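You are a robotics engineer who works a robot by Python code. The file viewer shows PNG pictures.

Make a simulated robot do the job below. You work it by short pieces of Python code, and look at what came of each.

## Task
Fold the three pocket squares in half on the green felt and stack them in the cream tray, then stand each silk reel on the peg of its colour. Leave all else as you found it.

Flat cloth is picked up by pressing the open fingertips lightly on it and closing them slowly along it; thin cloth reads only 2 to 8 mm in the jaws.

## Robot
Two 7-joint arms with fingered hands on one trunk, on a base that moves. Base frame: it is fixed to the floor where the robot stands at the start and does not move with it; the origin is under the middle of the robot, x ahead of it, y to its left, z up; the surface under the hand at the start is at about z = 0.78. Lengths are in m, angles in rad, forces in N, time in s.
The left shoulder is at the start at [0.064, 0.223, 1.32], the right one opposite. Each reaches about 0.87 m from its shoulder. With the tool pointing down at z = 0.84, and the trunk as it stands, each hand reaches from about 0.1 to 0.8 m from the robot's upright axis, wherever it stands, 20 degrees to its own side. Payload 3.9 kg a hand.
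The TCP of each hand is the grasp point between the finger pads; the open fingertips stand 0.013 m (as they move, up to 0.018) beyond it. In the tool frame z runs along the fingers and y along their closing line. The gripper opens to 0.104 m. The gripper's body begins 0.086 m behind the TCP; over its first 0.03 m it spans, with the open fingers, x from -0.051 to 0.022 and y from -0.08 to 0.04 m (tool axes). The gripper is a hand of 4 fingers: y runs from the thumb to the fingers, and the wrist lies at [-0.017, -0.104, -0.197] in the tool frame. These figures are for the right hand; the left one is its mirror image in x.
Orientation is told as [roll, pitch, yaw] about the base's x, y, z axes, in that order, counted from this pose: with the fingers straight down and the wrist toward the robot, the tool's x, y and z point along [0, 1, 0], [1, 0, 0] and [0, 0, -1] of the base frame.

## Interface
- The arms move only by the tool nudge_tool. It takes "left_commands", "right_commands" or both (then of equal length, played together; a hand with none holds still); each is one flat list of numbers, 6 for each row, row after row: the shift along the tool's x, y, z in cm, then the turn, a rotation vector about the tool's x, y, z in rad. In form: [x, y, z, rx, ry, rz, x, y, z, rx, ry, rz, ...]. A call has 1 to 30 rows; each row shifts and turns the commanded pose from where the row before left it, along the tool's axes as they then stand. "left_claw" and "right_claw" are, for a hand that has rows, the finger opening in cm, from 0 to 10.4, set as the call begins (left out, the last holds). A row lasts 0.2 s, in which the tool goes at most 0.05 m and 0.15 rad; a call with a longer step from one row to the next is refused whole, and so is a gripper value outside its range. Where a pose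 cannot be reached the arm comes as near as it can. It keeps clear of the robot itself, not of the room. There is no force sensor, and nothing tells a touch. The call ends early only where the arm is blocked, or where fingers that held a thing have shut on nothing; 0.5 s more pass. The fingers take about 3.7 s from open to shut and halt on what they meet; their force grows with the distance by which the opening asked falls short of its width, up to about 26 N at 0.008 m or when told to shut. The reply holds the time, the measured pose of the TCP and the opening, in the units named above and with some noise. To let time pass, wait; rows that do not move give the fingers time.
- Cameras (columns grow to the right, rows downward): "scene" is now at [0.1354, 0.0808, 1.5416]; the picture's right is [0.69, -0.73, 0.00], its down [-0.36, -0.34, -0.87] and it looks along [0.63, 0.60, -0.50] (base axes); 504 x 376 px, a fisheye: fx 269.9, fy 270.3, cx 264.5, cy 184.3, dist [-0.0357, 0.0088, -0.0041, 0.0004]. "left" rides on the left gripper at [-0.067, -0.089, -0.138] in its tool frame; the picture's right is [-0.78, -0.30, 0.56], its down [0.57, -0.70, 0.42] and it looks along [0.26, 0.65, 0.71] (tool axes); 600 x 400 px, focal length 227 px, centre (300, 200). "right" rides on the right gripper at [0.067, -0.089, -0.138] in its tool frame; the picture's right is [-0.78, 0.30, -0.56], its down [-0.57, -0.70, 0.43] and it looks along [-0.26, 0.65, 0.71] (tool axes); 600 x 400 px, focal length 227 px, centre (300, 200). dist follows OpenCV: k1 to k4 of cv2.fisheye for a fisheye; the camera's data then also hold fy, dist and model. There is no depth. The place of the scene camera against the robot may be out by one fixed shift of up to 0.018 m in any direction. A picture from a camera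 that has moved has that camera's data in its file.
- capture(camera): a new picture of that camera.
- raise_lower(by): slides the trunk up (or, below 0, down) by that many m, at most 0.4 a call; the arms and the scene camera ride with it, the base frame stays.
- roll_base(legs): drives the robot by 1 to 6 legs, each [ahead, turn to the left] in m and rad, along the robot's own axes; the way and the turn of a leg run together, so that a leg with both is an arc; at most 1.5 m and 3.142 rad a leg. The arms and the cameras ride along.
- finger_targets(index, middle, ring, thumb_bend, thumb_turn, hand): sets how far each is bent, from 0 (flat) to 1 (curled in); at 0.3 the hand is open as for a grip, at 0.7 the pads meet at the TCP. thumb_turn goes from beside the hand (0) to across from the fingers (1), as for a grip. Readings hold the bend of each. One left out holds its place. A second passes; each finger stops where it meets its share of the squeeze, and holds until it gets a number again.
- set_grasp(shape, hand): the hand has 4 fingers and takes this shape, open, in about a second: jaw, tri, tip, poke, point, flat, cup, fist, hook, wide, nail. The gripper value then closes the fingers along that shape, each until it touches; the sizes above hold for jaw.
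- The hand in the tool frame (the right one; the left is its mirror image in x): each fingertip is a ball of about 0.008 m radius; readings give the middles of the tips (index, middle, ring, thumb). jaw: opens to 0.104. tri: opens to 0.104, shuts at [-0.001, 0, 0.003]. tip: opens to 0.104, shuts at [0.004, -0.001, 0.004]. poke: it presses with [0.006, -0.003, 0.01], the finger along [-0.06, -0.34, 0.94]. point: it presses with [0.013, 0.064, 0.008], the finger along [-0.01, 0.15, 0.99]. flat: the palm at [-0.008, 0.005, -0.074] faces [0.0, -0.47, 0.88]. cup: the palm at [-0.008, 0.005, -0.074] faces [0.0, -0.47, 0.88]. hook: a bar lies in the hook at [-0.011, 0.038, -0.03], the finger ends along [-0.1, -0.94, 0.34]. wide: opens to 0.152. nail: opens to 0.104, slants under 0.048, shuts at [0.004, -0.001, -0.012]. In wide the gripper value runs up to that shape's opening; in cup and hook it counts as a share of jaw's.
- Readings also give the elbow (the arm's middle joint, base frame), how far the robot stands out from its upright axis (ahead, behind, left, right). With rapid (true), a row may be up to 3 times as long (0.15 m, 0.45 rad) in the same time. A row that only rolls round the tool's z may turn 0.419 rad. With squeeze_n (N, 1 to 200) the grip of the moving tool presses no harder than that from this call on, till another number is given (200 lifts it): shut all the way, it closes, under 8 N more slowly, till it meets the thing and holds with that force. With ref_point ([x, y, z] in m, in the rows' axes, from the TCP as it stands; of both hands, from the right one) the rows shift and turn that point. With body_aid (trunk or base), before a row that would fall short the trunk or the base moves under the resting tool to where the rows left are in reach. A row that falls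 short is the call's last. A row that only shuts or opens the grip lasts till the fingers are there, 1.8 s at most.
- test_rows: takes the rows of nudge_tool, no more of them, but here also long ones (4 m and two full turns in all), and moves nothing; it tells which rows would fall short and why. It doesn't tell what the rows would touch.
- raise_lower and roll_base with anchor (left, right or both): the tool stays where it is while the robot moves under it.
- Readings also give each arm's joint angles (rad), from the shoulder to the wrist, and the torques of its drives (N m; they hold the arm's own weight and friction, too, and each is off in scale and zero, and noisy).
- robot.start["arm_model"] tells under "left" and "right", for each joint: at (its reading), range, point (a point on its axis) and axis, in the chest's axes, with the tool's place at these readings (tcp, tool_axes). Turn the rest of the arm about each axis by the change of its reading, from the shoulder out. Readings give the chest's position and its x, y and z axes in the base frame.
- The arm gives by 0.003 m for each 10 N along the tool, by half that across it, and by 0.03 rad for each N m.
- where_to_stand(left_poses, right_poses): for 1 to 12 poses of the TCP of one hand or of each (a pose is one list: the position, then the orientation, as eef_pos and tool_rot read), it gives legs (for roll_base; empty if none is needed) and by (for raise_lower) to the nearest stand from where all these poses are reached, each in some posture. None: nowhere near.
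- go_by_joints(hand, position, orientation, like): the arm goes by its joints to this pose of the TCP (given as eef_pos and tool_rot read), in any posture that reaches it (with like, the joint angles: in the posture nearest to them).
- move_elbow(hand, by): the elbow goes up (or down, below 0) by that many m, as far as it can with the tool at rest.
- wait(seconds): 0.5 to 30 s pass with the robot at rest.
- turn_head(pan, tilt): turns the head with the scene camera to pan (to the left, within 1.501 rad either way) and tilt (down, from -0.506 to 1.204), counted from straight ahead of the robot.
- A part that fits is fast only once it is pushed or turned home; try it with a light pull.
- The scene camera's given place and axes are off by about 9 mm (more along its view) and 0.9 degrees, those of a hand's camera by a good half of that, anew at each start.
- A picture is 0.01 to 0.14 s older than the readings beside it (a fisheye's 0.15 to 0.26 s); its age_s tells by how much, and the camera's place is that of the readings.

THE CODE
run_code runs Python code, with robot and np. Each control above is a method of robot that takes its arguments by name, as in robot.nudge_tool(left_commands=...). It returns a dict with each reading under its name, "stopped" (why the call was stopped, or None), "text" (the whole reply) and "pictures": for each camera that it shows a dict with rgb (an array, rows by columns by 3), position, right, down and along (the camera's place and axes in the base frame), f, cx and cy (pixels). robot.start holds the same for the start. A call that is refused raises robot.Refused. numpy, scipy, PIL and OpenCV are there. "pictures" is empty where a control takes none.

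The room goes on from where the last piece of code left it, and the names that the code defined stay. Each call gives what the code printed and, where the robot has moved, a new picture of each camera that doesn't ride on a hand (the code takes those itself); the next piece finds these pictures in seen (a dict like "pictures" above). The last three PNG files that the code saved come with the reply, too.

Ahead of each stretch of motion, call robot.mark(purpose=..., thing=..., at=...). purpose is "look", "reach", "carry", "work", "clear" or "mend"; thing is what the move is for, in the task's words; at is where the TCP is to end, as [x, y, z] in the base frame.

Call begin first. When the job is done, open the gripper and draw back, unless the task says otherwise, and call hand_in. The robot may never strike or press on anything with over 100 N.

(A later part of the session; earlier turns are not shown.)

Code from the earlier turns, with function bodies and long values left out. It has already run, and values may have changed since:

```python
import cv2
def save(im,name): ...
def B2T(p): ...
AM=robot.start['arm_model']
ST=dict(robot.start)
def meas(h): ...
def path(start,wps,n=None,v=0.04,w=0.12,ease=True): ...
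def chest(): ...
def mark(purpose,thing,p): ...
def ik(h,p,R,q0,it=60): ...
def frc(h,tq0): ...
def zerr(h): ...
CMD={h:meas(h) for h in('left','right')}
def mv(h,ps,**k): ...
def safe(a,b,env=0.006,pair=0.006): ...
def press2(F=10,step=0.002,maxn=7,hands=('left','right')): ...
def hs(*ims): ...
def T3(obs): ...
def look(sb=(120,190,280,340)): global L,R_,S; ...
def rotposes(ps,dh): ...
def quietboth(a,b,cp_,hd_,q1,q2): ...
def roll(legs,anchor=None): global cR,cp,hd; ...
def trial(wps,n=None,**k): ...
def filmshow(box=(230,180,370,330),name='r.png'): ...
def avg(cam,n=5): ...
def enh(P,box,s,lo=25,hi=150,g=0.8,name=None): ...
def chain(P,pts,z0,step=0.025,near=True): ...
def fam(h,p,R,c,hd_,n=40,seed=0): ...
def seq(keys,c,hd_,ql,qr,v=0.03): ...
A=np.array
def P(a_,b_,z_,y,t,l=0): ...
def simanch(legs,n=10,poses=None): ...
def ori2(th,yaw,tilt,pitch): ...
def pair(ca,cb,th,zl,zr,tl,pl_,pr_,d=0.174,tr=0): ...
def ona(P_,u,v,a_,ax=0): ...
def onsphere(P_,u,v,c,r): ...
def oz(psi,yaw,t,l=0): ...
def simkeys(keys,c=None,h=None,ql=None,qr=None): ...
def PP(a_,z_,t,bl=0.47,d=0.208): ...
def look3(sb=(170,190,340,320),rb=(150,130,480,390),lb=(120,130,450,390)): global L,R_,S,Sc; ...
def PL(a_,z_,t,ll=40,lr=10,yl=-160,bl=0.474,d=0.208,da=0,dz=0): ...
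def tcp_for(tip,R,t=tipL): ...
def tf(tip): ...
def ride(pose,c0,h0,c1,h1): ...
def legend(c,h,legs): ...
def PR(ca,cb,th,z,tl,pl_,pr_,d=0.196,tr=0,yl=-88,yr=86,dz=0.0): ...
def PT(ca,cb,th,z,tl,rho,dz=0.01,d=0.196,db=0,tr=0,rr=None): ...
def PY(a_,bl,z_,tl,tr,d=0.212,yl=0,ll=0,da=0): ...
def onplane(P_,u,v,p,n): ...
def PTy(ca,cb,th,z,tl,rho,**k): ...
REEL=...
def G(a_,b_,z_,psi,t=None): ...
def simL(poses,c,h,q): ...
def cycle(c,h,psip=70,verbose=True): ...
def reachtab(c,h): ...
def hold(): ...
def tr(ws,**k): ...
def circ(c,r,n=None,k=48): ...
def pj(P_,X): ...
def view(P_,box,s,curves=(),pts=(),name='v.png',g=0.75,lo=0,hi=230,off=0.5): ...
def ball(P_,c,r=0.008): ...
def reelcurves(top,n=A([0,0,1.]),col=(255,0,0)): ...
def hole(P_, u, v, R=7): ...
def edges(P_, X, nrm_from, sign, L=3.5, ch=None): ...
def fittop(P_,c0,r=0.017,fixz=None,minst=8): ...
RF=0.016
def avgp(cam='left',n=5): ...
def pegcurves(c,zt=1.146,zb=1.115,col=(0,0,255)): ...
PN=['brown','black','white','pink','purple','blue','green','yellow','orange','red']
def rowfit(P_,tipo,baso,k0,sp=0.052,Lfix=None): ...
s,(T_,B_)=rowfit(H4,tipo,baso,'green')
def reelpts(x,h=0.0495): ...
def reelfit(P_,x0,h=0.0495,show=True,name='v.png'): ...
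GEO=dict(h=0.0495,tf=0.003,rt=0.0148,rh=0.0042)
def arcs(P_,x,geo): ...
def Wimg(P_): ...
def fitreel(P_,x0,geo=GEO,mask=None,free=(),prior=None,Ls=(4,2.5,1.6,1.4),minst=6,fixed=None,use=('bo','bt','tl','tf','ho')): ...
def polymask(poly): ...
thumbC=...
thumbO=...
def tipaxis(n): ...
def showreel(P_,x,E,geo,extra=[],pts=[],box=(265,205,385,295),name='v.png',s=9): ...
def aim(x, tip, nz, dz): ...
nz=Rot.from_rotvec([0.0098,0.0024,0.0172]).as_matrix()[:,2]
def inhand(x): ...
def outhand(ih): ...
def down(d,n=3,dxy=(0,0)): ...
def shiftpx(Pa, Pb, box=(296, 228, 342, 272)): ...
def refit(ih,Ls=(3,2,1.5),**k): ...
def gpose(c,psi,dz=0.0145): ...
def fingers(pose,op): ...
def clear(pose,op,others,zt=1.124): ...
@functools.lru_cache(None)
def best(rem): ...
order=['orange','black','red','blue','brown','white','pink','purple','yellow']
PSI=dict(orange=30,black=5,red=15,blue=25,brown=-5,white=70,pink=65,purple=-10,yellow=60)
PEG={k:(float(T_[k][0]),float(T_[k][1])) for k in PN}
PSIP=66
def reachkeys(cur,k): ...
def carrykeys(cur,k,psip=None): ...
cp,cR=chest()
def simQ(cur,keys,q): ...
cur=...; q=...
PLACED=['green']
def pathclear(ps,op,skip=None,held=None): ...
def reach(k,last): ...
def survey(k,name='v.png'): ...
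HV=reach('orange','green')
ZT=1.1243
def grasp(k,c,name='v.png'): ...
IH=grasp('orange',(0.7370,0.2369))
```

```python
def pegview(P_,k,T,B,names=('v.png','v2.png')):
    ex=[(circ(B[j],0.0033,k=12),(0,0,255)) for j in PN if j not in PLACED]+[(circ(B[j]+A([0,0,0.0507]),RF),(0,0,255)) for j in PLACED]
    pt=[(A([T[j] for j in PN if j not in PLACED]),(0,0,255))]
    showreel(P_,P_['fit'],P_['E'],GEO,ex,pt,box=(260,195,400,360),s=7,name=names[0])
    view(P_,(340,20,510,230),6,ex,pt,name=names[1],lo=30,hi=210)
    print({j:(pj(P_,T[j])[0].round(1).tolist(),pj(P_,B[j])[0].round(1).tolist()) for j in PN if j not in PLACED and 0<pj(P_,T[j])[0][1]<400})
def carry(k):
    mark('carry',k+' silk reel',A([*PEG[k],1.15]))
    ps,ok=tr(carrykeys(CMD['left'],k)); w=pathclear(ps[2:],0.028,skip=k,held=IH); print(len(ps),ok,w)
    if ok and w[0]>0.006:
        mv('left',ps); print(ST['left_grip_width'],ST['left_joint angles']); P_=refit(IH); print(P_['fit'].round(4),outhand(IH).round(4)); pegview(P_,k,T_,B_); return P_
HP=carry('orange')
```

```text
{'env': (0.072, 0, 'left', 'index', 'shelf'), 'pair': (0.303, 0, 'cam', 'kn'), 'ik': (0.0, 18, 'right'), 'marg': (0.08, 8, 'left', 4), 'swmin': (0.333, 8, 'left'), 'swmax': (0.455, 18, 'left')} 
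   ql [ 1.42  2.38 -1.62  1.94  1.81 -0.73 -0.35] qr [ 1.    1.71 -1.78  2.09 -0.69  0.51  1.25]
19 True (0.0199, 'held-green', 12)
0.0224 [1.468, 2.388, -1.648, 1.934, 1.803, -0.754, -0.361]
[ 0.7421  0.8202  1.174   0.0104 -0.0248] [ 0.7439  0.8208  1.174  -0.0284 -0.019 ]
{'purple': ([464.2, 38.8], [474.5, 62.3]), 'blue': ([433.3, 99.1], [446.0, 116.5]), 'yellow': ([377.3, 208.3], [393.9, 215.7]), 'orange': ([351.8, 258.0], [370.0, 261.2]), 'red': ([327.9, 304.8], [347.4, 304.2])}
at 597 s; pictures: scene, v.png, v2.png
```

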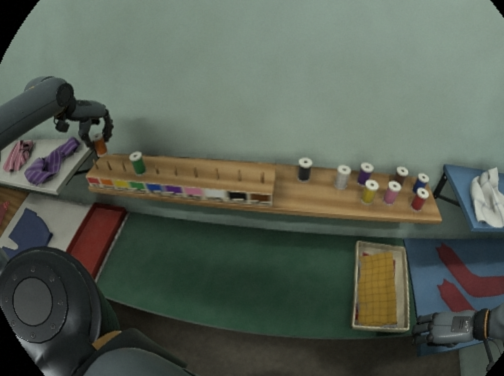

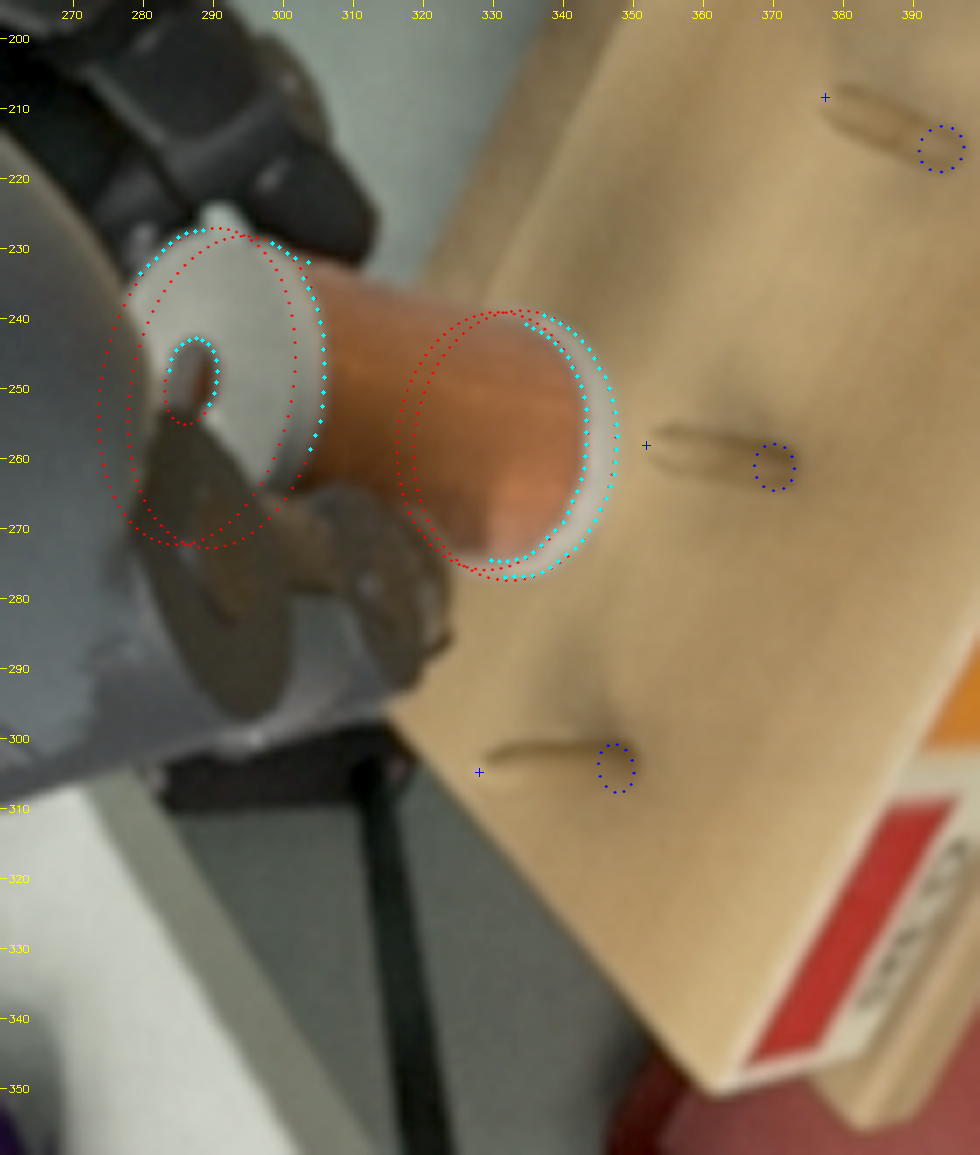

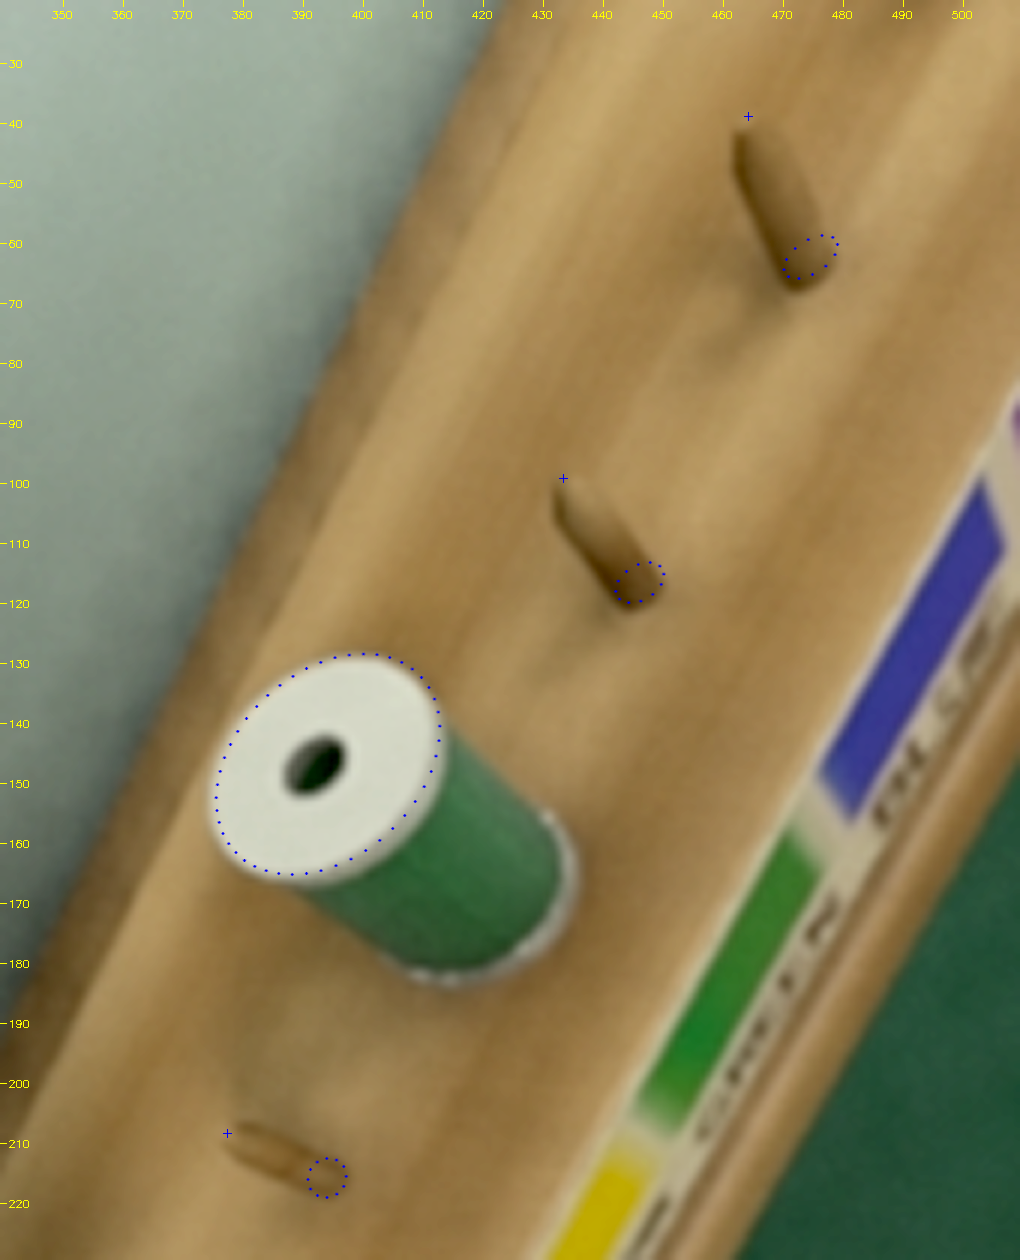

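```python
BIAS=A([-0.0007,-0.0005,0])
def insert(k,P_,tip,name='v.png'):
    global IH
    tq0=A(ST['left_joint torques']); IH=inhand(P_['fit']); tip=tip+BIAS
    g1=aim(P_['fit'],tip,nz,0.007); g2=aim(P_['fit'],tip,nz,-0.012)
    ps=path(CMD['left'],[g1],n=3,ease=False)+path(g1,[g2],n=4,ease=False); mv('left',ps)
    Pa=refit(IH); sh=shiftpx(P_,Pa); x=Pa['fit']; print('in:',sh.tolist(),x.round(4),'tip',tip.round(4),'zerr',round(zerr('left'),4),frc('left',tq0).round(1),ST['left_grip_width'])
    if abs(sh).max()>4.5 or sh[0,0]<-2.2 or zerr('left')>0.003:
        showreel(Pa,x,Pa['E'],GEO,name=name,box=(255,190,385,320),s=7); print('CHECK'); return Pa
    IH=inhand(x); dxy=np.clip(-0.03*(x[3:5]-nz[:2]),-0.002,0.002)
    down(x[2]-(tip[2]-0.0302),4,dxy)
    Pb=refit(IH); x=Pb['fit']; print('down:',shiftpx(Pa,Pb).tolist(),x.round(4),'zerr',round(zerr('left'),4),frc('left',tq0).round(1))
    showreel(Pb,x,Pb['E'],GEO,name=name,box=(255,190,385,320),s=7); return Pb
s,(Tn,Bn)=rowfit(HP,{'purple':(464.5,41),'blue':(433.5,100.3),'yellow':(377.5,208.5),'orange':(352.3,258.2),'red':(328.5,304.5)},{'purple':(474.2,63.8),'blue':(445.8,117.3),'yellow':(393.9,215.7),'orange':(370.3,261.2),'red':(347.6,304)},'orange',Lfix=0.0306)
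print(s.x.round(4),abs(s.fun).max().round(2),T_['orange'])
HI=insert('orange',HP,(Tn['orange']+T_['orange'])/2)
```

```text
[ 0.7449  0.8191  1.1434  0.012  -0.0041  0.0167  0.031 ] 0.5 [0.7445 0.819  1.1448]
in: [[0.4, 0.4], [0.9, -0.6]] [ 0.7435  0.8179  1.1314 -0.0007  0.0043] tip [0.744  0.8185 1.1441] zerr 0.0004 [ 0.5  0.3 -0.2] 0.022
down: [[-0.4, -0.3], [-0.5, 0.3]] [ 0.7441  0.818   1.1148  0.0047 -0.0056] zerr 0.0013 [2.3 0.5 0.1]
at 600 s; pictures: scene, v.png
```

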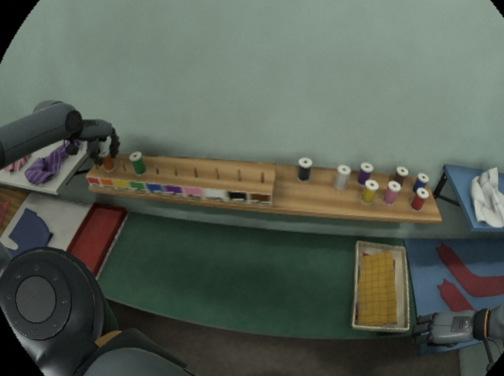

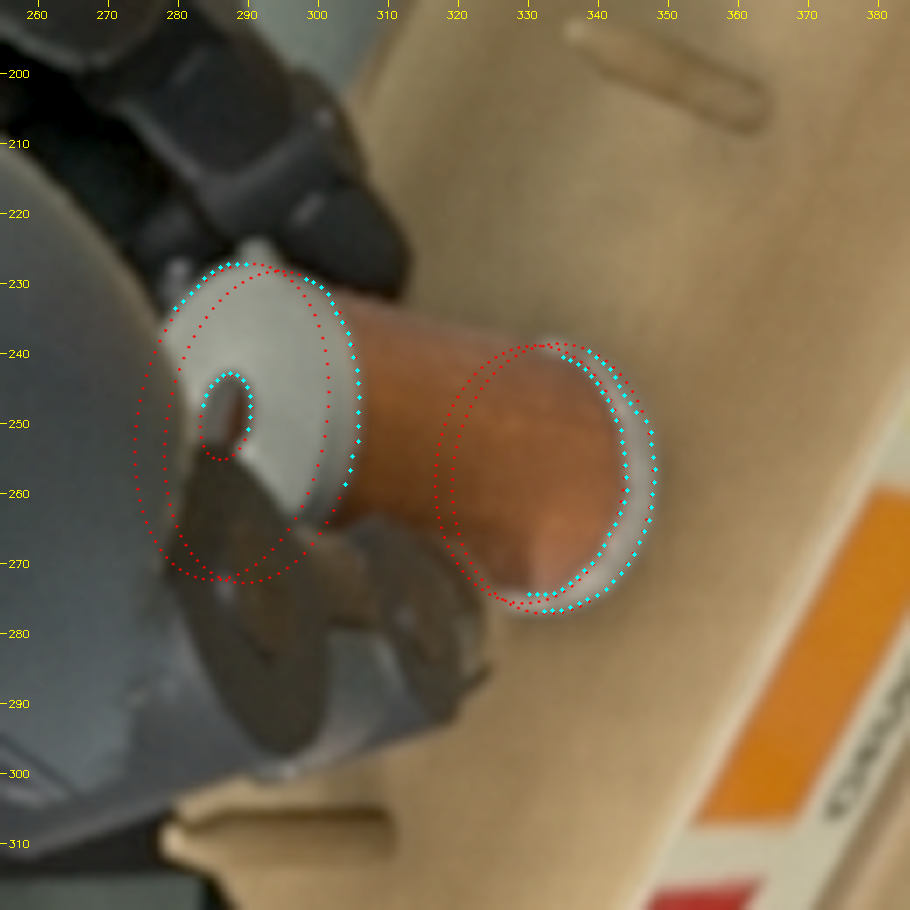

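```python
def release(k):
    mark('clear',k+' silk reel',CMD['left'][0]+A([0,0,0.05]))
    mv('left',[CMD['left']],c=4.8); PLACED.append(k); print('released',k,ST['left_grip_width'])
    assert ST['left_grip_width']>0.042
for j in ('red','blue','brown','pink'): REEL[j]=tuple((HV[j+'0'][:2]-A([0.001,0])).round(4))
REEL['black']=(0.8187,0.3052)
release('orange'); HV=reach('black','orange'); print(ST['left_joint angles'])
```

```text
released orange 0.0472
{'env': (0.011, 15, 'left', 'ring', 'wall'), 'pair': (0.42, 16, 'index', 'kn'), 'ik': (0.0, 16, 'right'), 'marg': (0.19, 1, 'left', 2), 'swmin': (0.343, 0, 'right'), 'swmax': (0.467, 16, 'left')} 
   ql [ 1.48  1.36 -1.47  1.89  1.74 -0.69 -0.44] qr [ 1.    1.71 -1.78  2.09 -0.69  0.52  1.25]
17 True (0.0138, 'wall', 15)
red [0.7548 0.0154] r 0.01679 free [0.7526 0.0323 1.1308] res 0.19 72 d [0.0031 0.0002]
blue [ 0.8129 -0.0077] r 0.01698 free [0.8067 0.0152 1.1326] res 0.19 72 d [ 0.0031 -0.0012]
brown [0.8284 0.0512] r 0.01655 free [0.8244 0.0623 1.1289] res 0.11 67 d [ 0.0023 -0.0012]
pink [0.7677 0.0906] r 0.0166 free [0.7655 0.1012 1.1294] res 0.1 71 d [0.0024 0.0001]
yellow [0.7635 0.1493] r 0.01635 free [0.7623 0.1542 1.1271] res 0.11 72 d [ 0.0036 -0.0015]
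purple [0.8268 0.1504] r 0.01644 free [0.8236 0.1567 1.128 ] res 0.1 72 d [ 0.0044 -0.0028]
white [0.807  0.2115] r 0.01648 free [0.8041 0.2165 1.1283] res 0.1 72 d [ 0.004  -0.0015]
black [0.8201 0.3051] r 0.01614 free [0.8192 0.3058 1.1252] res 0.07 64 d [ 0.0014 -0.0001]
[1.536, 1.37, -1.531, 1.899, 1.751, -0.668, -0.435]
at 605 s; pictures: scene, v.png
```

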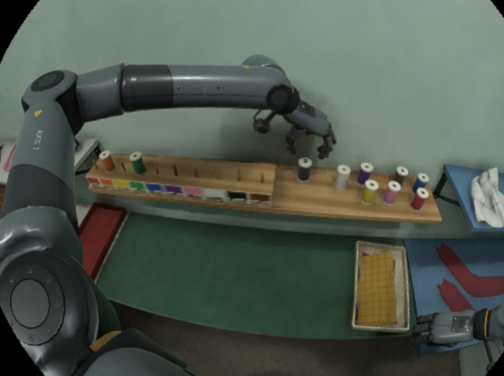

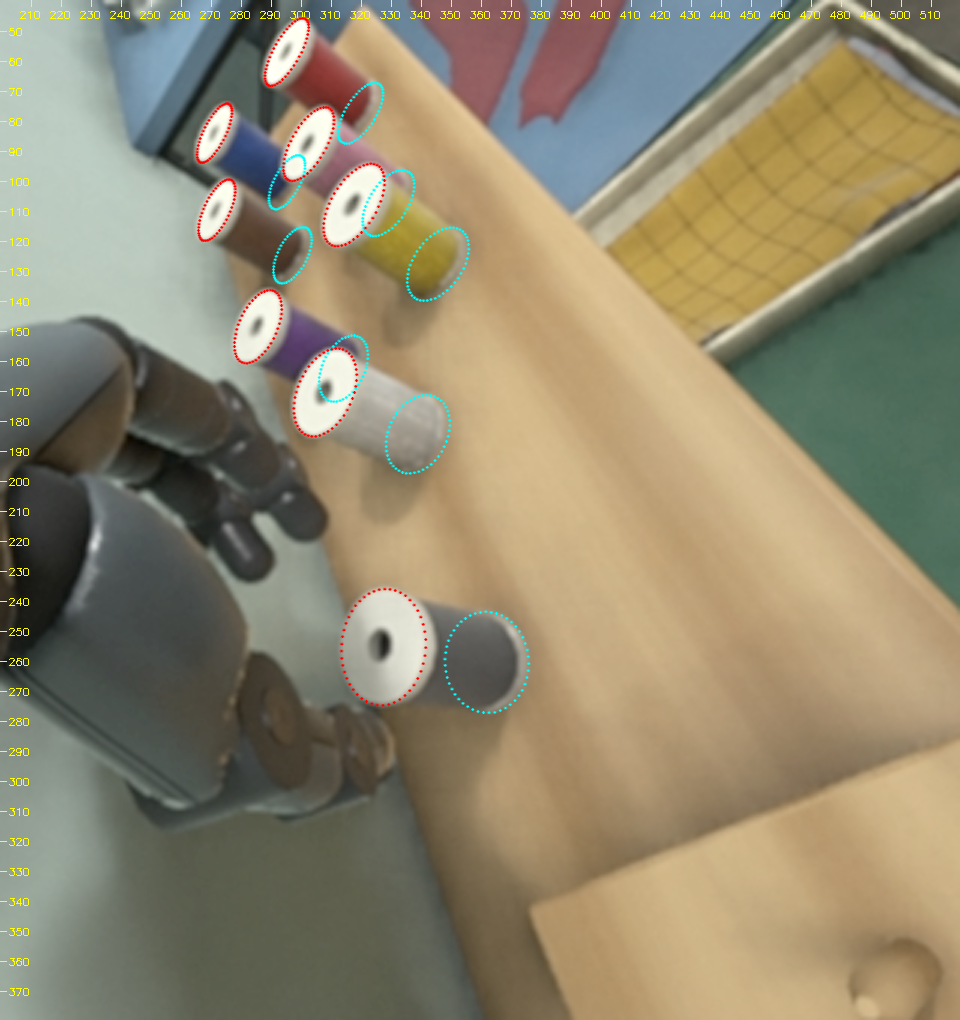

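```python
wl=[ona(HV,u,v,1.0745,2).round(4) for u,v in((311,222),(340,300),(359,370),(280,135))]; print(wl)
assert min(w[0] for w in wl)>0.858
IH=grasp('black',(0.8198,0.3053)); print(IH)
```

```text
[array([0.8644, 0.2293, 1.0745]), array([0.8608, 0.3288, 1.0745]), array([0.866 , 0.3866, 1.0745]), array([0.8687, 0.0315, 1.0745])]
clear (0.0127, 'wall')
err [0.0002 0.0002 0.0019] reel [ 0.8191  0.3059  1.0746 -0.001   0.0002] in tool [-0.0008 -0.0027  0.0046] res 0.2
w 0.0242 [[-0.009, 0.0189, 0.0034], [0.0108, 0.0167, 0.0038], [0.03, -0.0056, -0.0605], [0.0003, -0.0223, 0.0029]]
held [ 0.8197  0.3056  1.075  -0.0345 -0.0146] res 0.19 cam-tips [ 0.0003 -0.0008  0.0001] 0.0213
(array([-0.0092, -0.0022,  0.0357]), array([ 0.2477,  0.0095, -0.9688]))
at 608 s; pictures: scene, v.png
```

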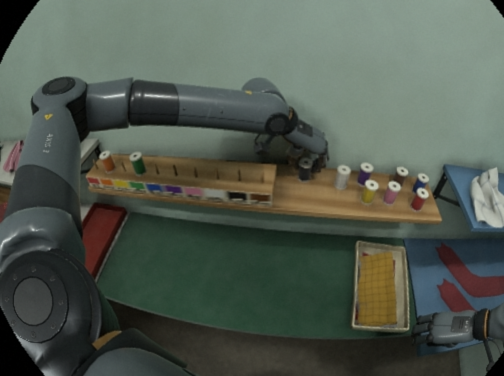

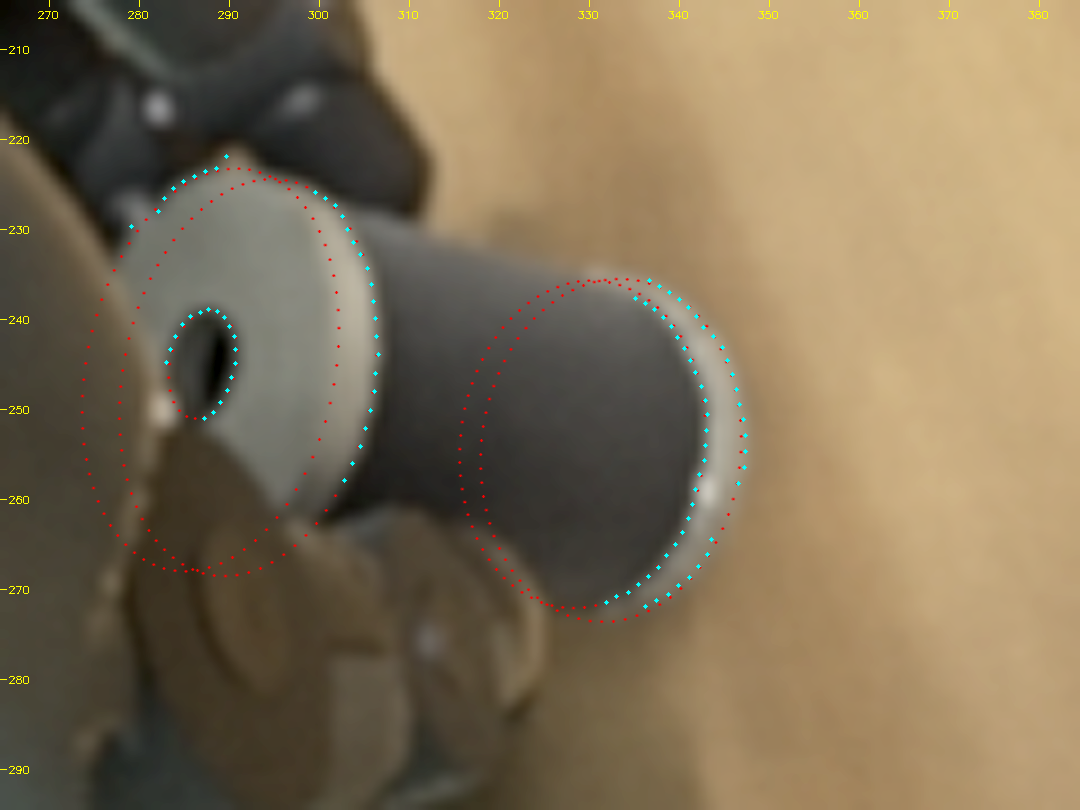

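```python
for i,j in enumerate(PN[:6]):
    f=(6-i)/5; T_[j]=T_[j]+f*A([-0.0035,-0.002,0.002]); B_[j]=B_[j]+f*A([-0.0035,-0.002,0.002]); PEG[j]=(float(T_[j][0]),float(T_[j][1]))
print(PEG)
HP=carry('black')
```

```text
{'brown': (0.7474038500776025, 0.4006336215122633), 'black': (0.7472106988024904, 0.4530234309552513), 'white': (0.7470175475273783, 0.5054132403982394), 'pink': (0.7468243962522662, 0.5578030498412275), 'purple': (0.7466312449771542, 0.6101928592842155), 'blue': (0.746438093702042, 0.6625826687272037), 'green': (0.74624494242693, 0.7149724781701917), 'yellow': (0.7453517911518179, 0.7669622876131797), 'orange': (0.7444586398767058, 0.8189520970561679), 'red': (0.7435654886015938, 0.8709419064991559)}
{'env': (0.01, 1, 'left', 'ring', 'wall'), 'pair': (0.41, 0, 'kn', 'kn'), 'ik': (0.0, 11, 'right'), 'marg': (0.09, 11, 'left', 4), 'swmin': (0.331, 11, 'left'), 'swmax': (0.469, 0, 'left')} 
   ql [ 1.61  1.83 -1.6   2.42  1.07 -1.12  0.93] qr [ 1.    1.71 -1.78  2.09 -0.69  0.52  1.25]
12 True (0.0137, 'wall', 0)
0.0236 [1.564, 1.838, -1.543, 2.431, 1.073, -1.121, 0.929]
[ 0.7451  0.4508  1.1748  0.0098 -0.0058] [ 0.7464  0.4532  1.1748 -0.0095 -0.0272]
{'brown': ([378.2, 208.6], [394.7, 216.0]), 'black': ([352.3, 258.0], [370.4, 261.2]), 'white': ([328.1, 304.2], [347.4, 303.7]), 'pink': ([305.4, 347.4], [325.9, 343.7]), 'purple': ([284.1, 388.0], [305.5, 381.5])}
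at 611 s; pictures: scene, v.png, v2.png
```

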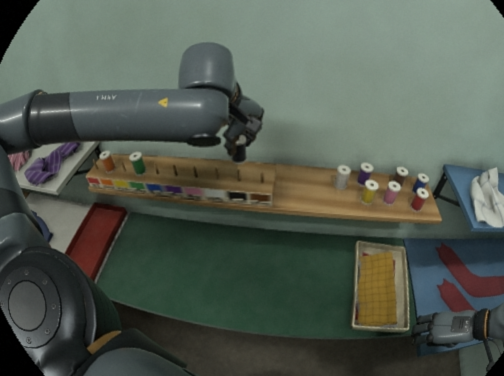

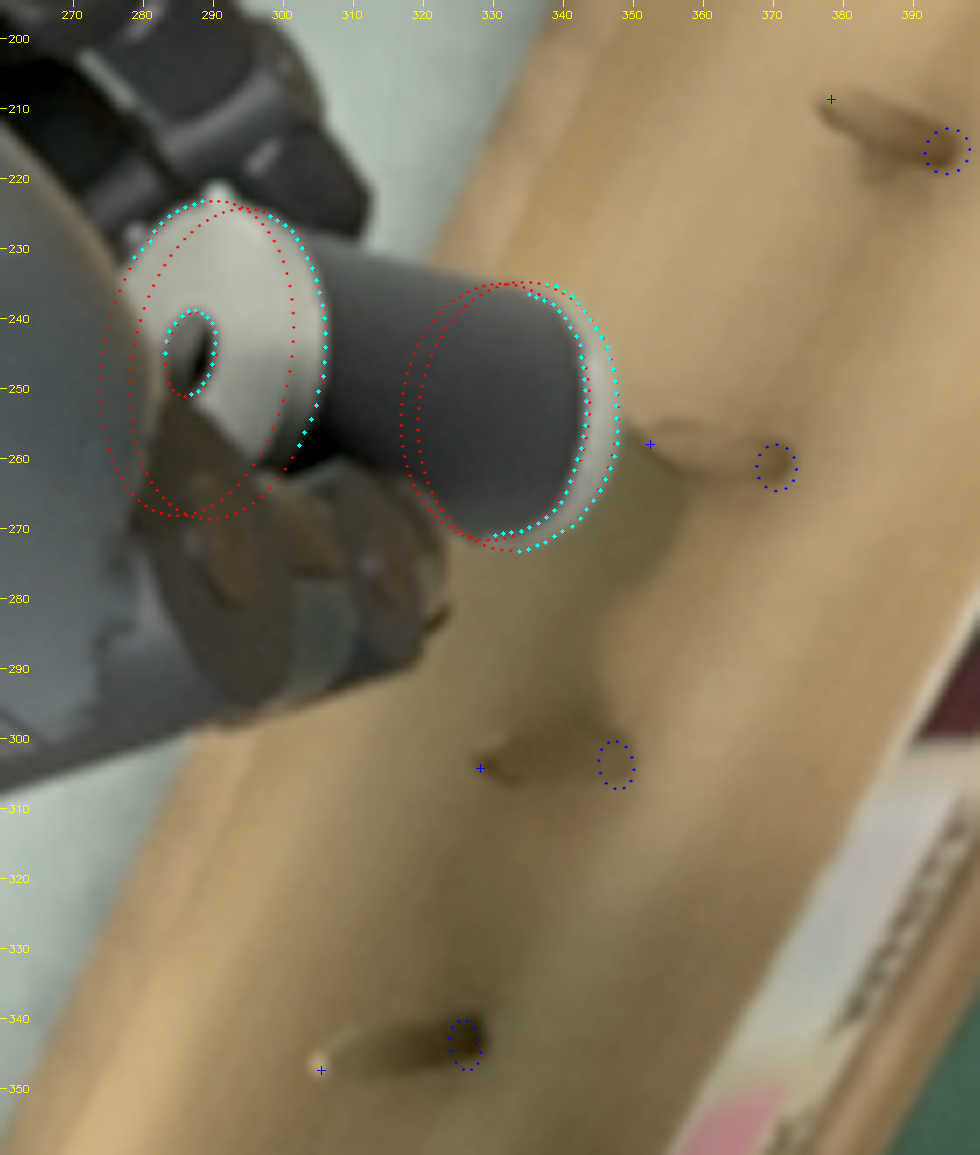

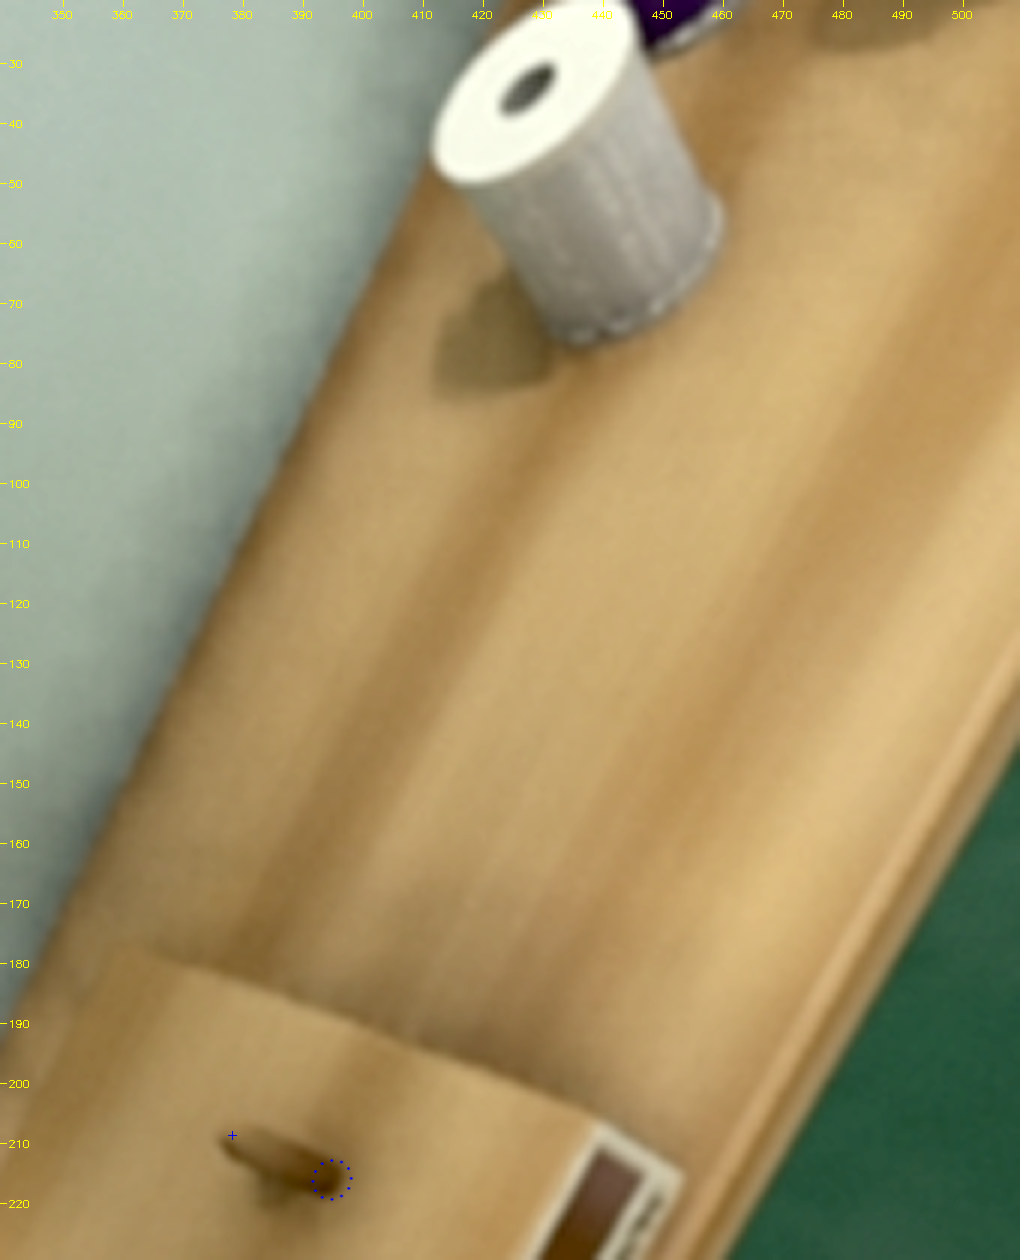

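```python
def pegtiles(P_,ks,name='v.png',s=10):
    tiles=[]
    for j in ks:
        c=(pj(P_,T_[j])[0]+pj(P_,B_[j])[0])/2; u0,v0=int(c[0])-22,min(int(c[1])-15,369); v0=max(v0,0); box=(u0,v0,u0+44,v0+30)
        w=P_['rgb'][box[1]:box[3],box[0]:box[2]].astype(float)[...,:2].mean(2); lo,hi=np.percentile(w[:,6:],[0.5,99.5])
        im=np.clip((cv2.resize(w,None,fx=s,fy=s,interpolation=cv2.INTER_CUBIC)-lo)/(hi-lo),0,1)*255; im=np.ascontiguousarray(np.dstack([im]*3).astype(np.uint8))
        for u in range((box[0]//5+1)*5,box[2],5):
            c_=int((u-box[0]+.5)*s); cv2.line(im,(c_,0),(c_,7),(255,0,0),1); cv2.putText(im,str(u),(c_-12,19),0,0.38,(255,0,0),1)
        for v in range((box[1]//5+1)*5,box[3],5):
            c_=int((v-box[1]+.5)*s); cv2.line(im,(0,c_),(7,c_),(255,0,0),1); cv2.putText(im,str(v),(9,c_+4),0,0.38,(255,0,0),1)
        for X in (T_[j],B_[j]):
            u,v=pj(P_,X)[0]; cv2.drawMarker(im,(int((u-box[0]+.5)*s),int((v-box[1]+.5)*s)),(0,160,255),cv2.MARKER_CROSS,9,1)
        cv2.putText(im,j,(50,290),0,0.6,(0,200,0),2); tiles.append(im)
    while len(tiles)%2: tiles.append(tiles[0]*0)
    save(np.vstack([np.hstack(tiles[i:i+2]) for i in range(0,len(tiles),2)]),name)
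pegtiles(HP,['brown','black','white','pink','purple'])
```

```text
at 611 s; pictures: v.png
```

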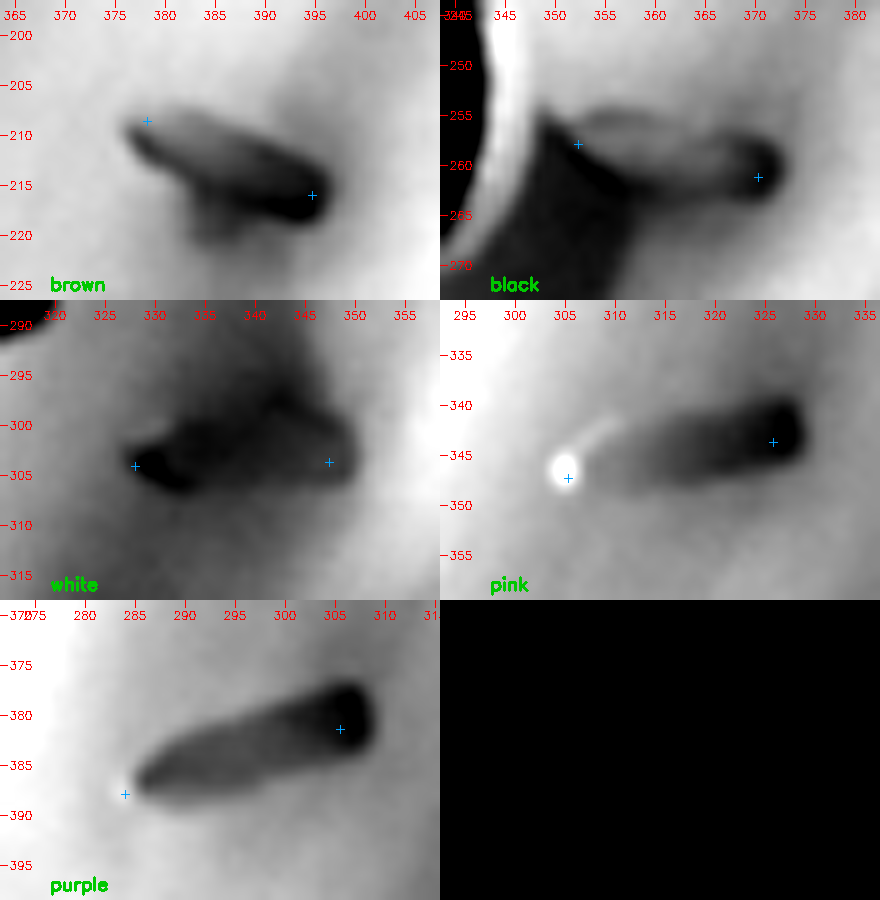

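```python
s,(Tn,Bn)=rowfit(HP,{'brown':(377.2,208.4),'black':(351.5,257.2),'white':(327.5,303.3),'pink':(305.0,346.6),'purple':(284,387.5)},{'brown':(393.7,215.6),'black':(369.8,260.4),'white':(347.2,302.8),'pink':(326,342.8),'purple':(306,380.7)},'black',Lfix=0.0306)
print(s.x.round(4),abs(s.fun).max().round(2),T_['black'])
def onray(P_,X,z):
    o=B2T(P_['position']); return o+(X-o)*(z-o[2])/(X[2]-o[2])
tip=onray(HP,Tn['black'],(Tn['black'][2]+1.1436)/2); print(tip)
assert np.linalg.norm(tip-T_['black'])<0.004
HI=insert('black',HP,tip)
```

```text
[0.7478 0.4528 1.1439 0.0029 0.0025 0.0088 0.031 ] 0.26 [0.7472 0.453  1.1432]
[0.7479 0.4528 1.1438]
in: [[0.0, -0.1], [0.1, -0.1]] [ 0.7478  0.4523  1.1315  0.0071 -0.0055] tip [0.7472 0.4523 1.1438] zerr 0.0012 [ 6.8 -3.6 -3.9] 0.0236
down: [[-0.1, 0.1], [-0.7, -0.1]] [ 0.748   0.453   1.1142 -0.0069 -0.0115] zerr 0.0018 [ 7.3 -3.  -5. ]
at 614 s; pictures: scene, v.png
```

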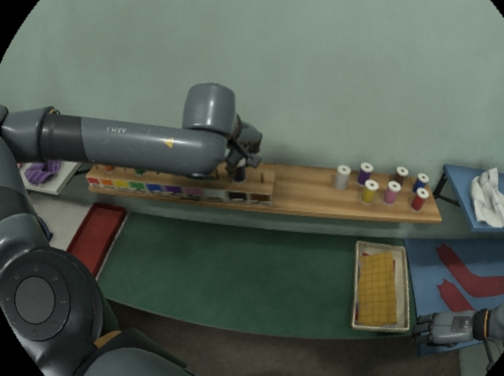

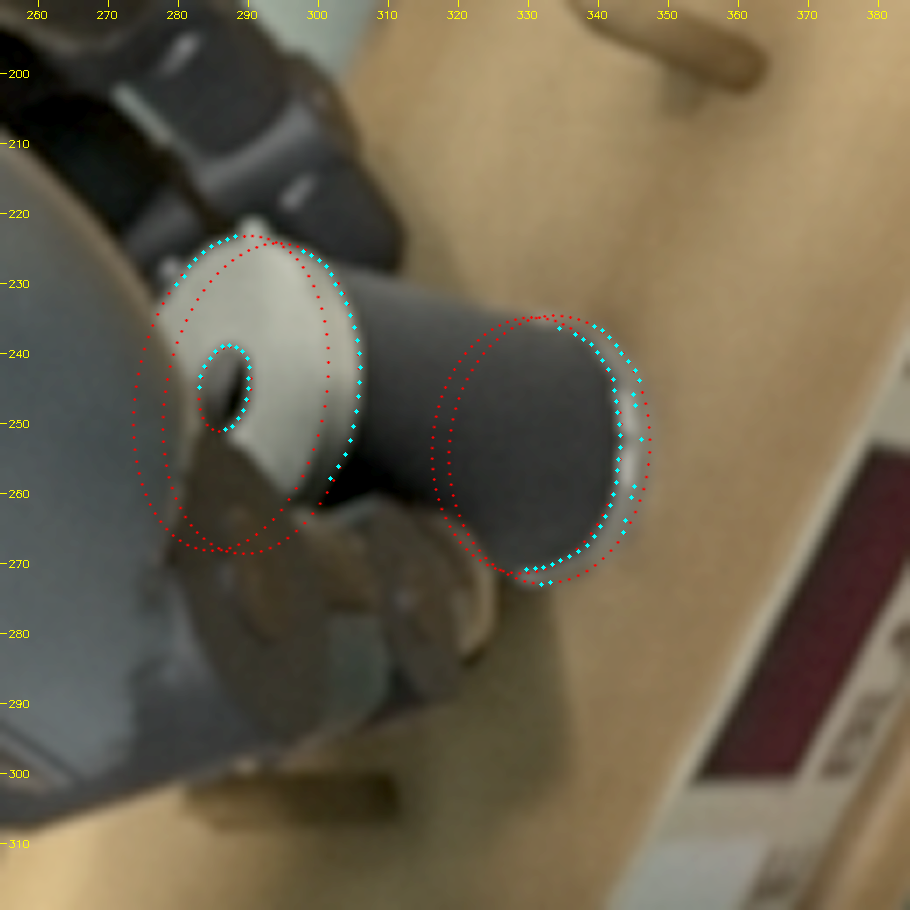

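```python
def setpegs(Tn,Bn,k,w=2):
    i0=PN.index(k); d=tip-T_[k]
    for i,j in enumerate(PN):
        f=max(0,1-abs(i-i0)/(w+1.5)); T_[j]=T_[j]+f*d; B_[j]=B_[j]+f*d; PEG[j]=(float(T_[j][0]),float(T_[j][1]))
setpegs(Tn,Bn,'black')
release('black'); HV=reach('red','black'); print(ST['left_joint angles'])
```

```text
released black 0.0476
{'env': (0.069, 6, 'left', 'ring', 'wall'), 'pair': (0.236, 14, 'cam', 'palm2'), 'ik': (0.0, 14, 'right'), 'marg': (0.09, 0, 'left', 4), 'swmin': (0.326, 0, 'left'), 'swmax': (0.547, 14, 'left')} 
   ql [ 1.64  0.54 -1.51  1.47  1.22 -0.83  0.39] qr [ 1.    1.71 -1.78  2.09 -0.69  0.52  1.25]
15 True (0.0228, 'red', 14)
red [0.7496 0.0121] r 0.01629 free [0.7474 0.0132 1.1266] res 0.15 68 d [-0.0021 -0.0031]
blue [ 0.8088 -0.0085] r 0.01689 free [ 0.7991 -0.0041  1.1319] res 0.14 35 d [-0.001 -0.002]
brown [0.8239 0.0499] r 0.01647 free [0.8177 0.0506 1.1286] res 0.11 37 d [-0.0022 -0.0025]
pink [0.7627 0.0879] r 0.01615 free [0.7614 0.0877 1.1254] res 0.1 59 d [-0.0026 -0.0026]
[1.662, 0.552, -1.534, 1.48, 1.236, -0.82, 0.403]
at 619 s; pictures: scene, v.png
```

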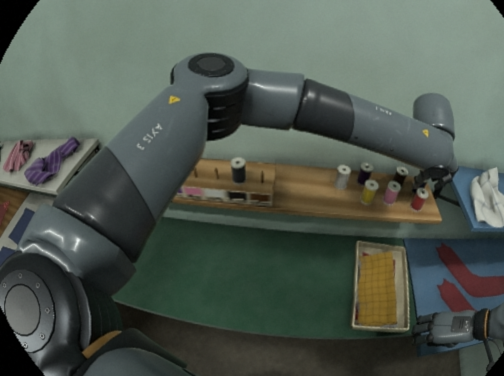

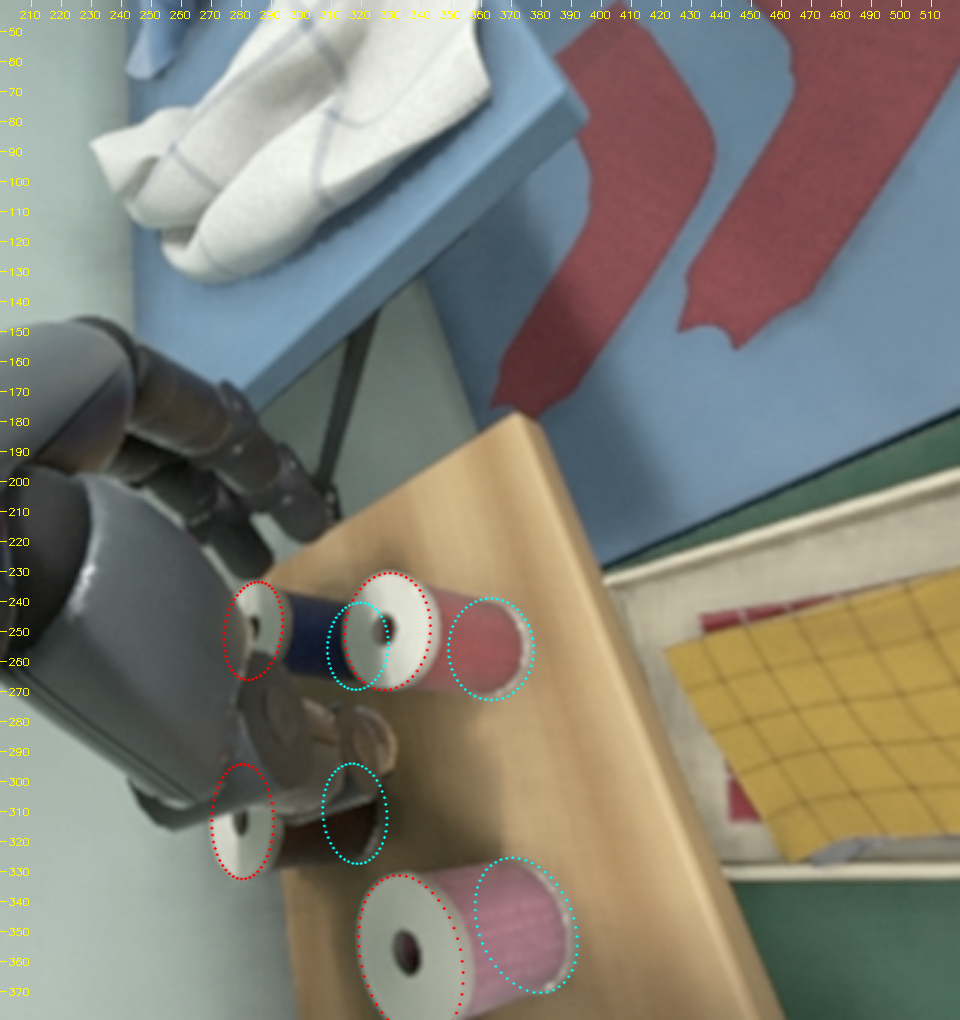

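```python
REEL['blue']=(0.8075,-0.0083); REEL['brown']=(0.823,0.050); REEL['pink']=(0.762,0.088)
ZT=1.1248
IH=grasp('red',(0.7489,0.0124)); print(IH)
```

```text
clear (0.017, 'blue')
err [-0.0011  0.0009  0.0022] reel [ 0.7484  0.0135  1.0751 -0.0091 -0.0085] in tool [ 0.0002 -0.002   0.0052] res 0.15
w 0.0242 [[-0.0079, 0.0186, 0.0039], [0.0109, 0.0196, 0.0044], [0.0298, -0.0059, -0.0588], [0.0004, -0.0222, 0.0033]]
held [ 0.7497  0.014   1.0764 -0.0395 -0.0309] res 0.18 cam-tips [-0.0015 -0.0014 -0.0004] 0.0217
(array([-0.0067, -0.0026,  0.0355]), array([ 0.2346,  0.0195, -0.9719]))
at 622 s; pictures: scene, v.png
```

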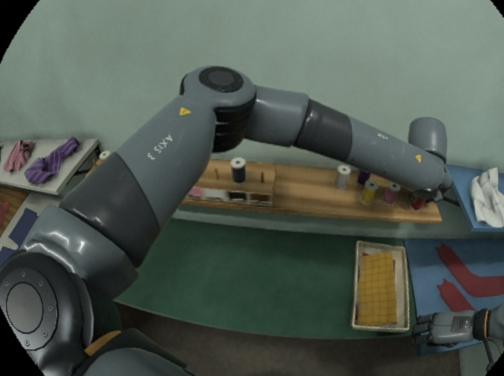

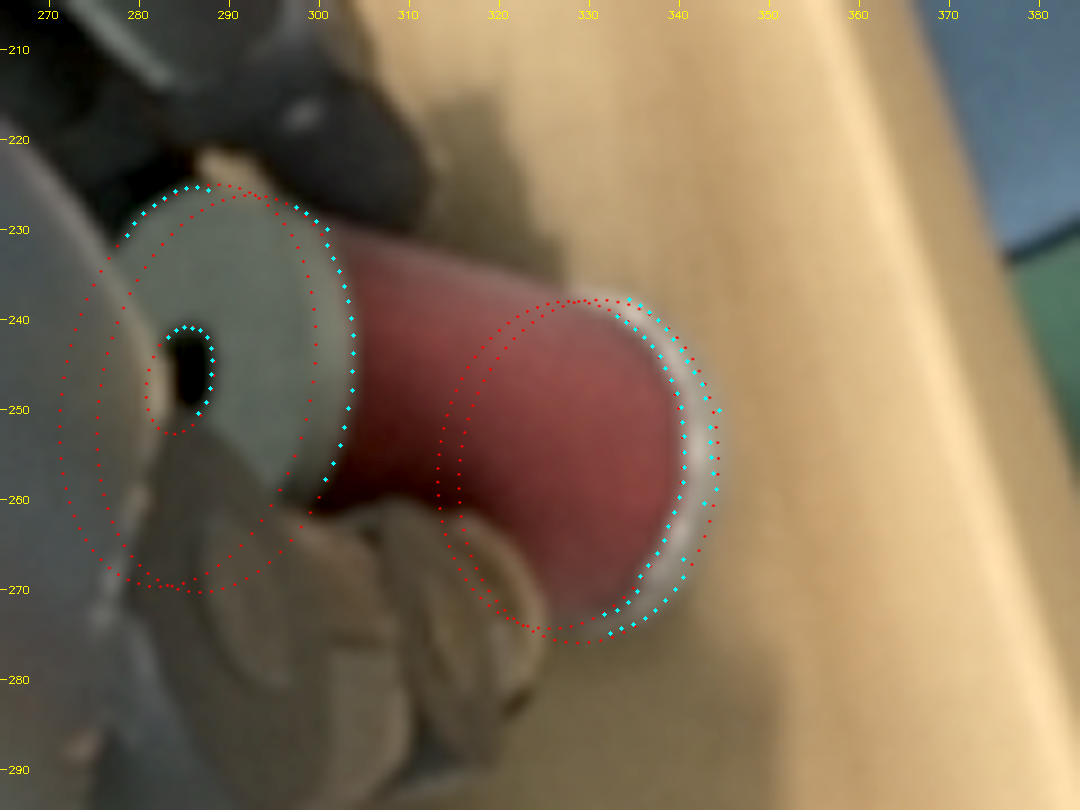

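```python
def carry(k,tiles):
    mark('carry',k+' silk reel',A([*PEG[k],1.15]))
    ps,ok=tr(carrykeys(CMD['left'],k)); w=pathclear(ps[2:],0.028,skip=k,held=IH); print(len(ps),ok,w)
    if ok and w[0]>0.006:
        mv('left',ps); print(ST['left_grip_width'],ST['left_joint angles']); P_=refit(IH); print(P_['fit'].round(4),outhand(IH).round(4)); pegview(P_,k,T_,B_); pegtiles(P_,tiles,name='v3.png'); return P_
HP=carry('red',['red','yellow','blue'])
```

```text
{'env': (0.073, 0, 'left', 'index', 'shelf'), 'pair': (0.213, 0, 'cam', 'palm2'), 'ik': (0.0, 25, 'right'), 'marg': (0.11, 13, 'left', 4), 'swmin': (0.34, 14, 'left'), 'swmax': (0.548, 0, 'left')} 
   ql [ 1.56  2.36 -1.73  1.76  1.89 -0.81 -0.54] qr [ 1.    1.71 -1.78  2.09 -0.69  0.52  1.25]
26 True (0.0172, 'held-orange', 22)
0.0244 [1.613, 2.37, -1.758, 1.763, 1.869, -0.826, -0.541]
[ 0.7425  0.8723  1.1747 -0.0064 -0.0556] [ 0.7427  0.8734  1.1747 -0.0001 -0.0483]
{'blue': ([463.4, 37.3], [473.7, 60.9]), 'yellow': ([402.4, 155.0], [417.3, 167.1]), 'red': ([349.9, 257.3], [368.2, 260.5])}
at 628 s; pictures: scene, v.png, v2.png, v3.png
```

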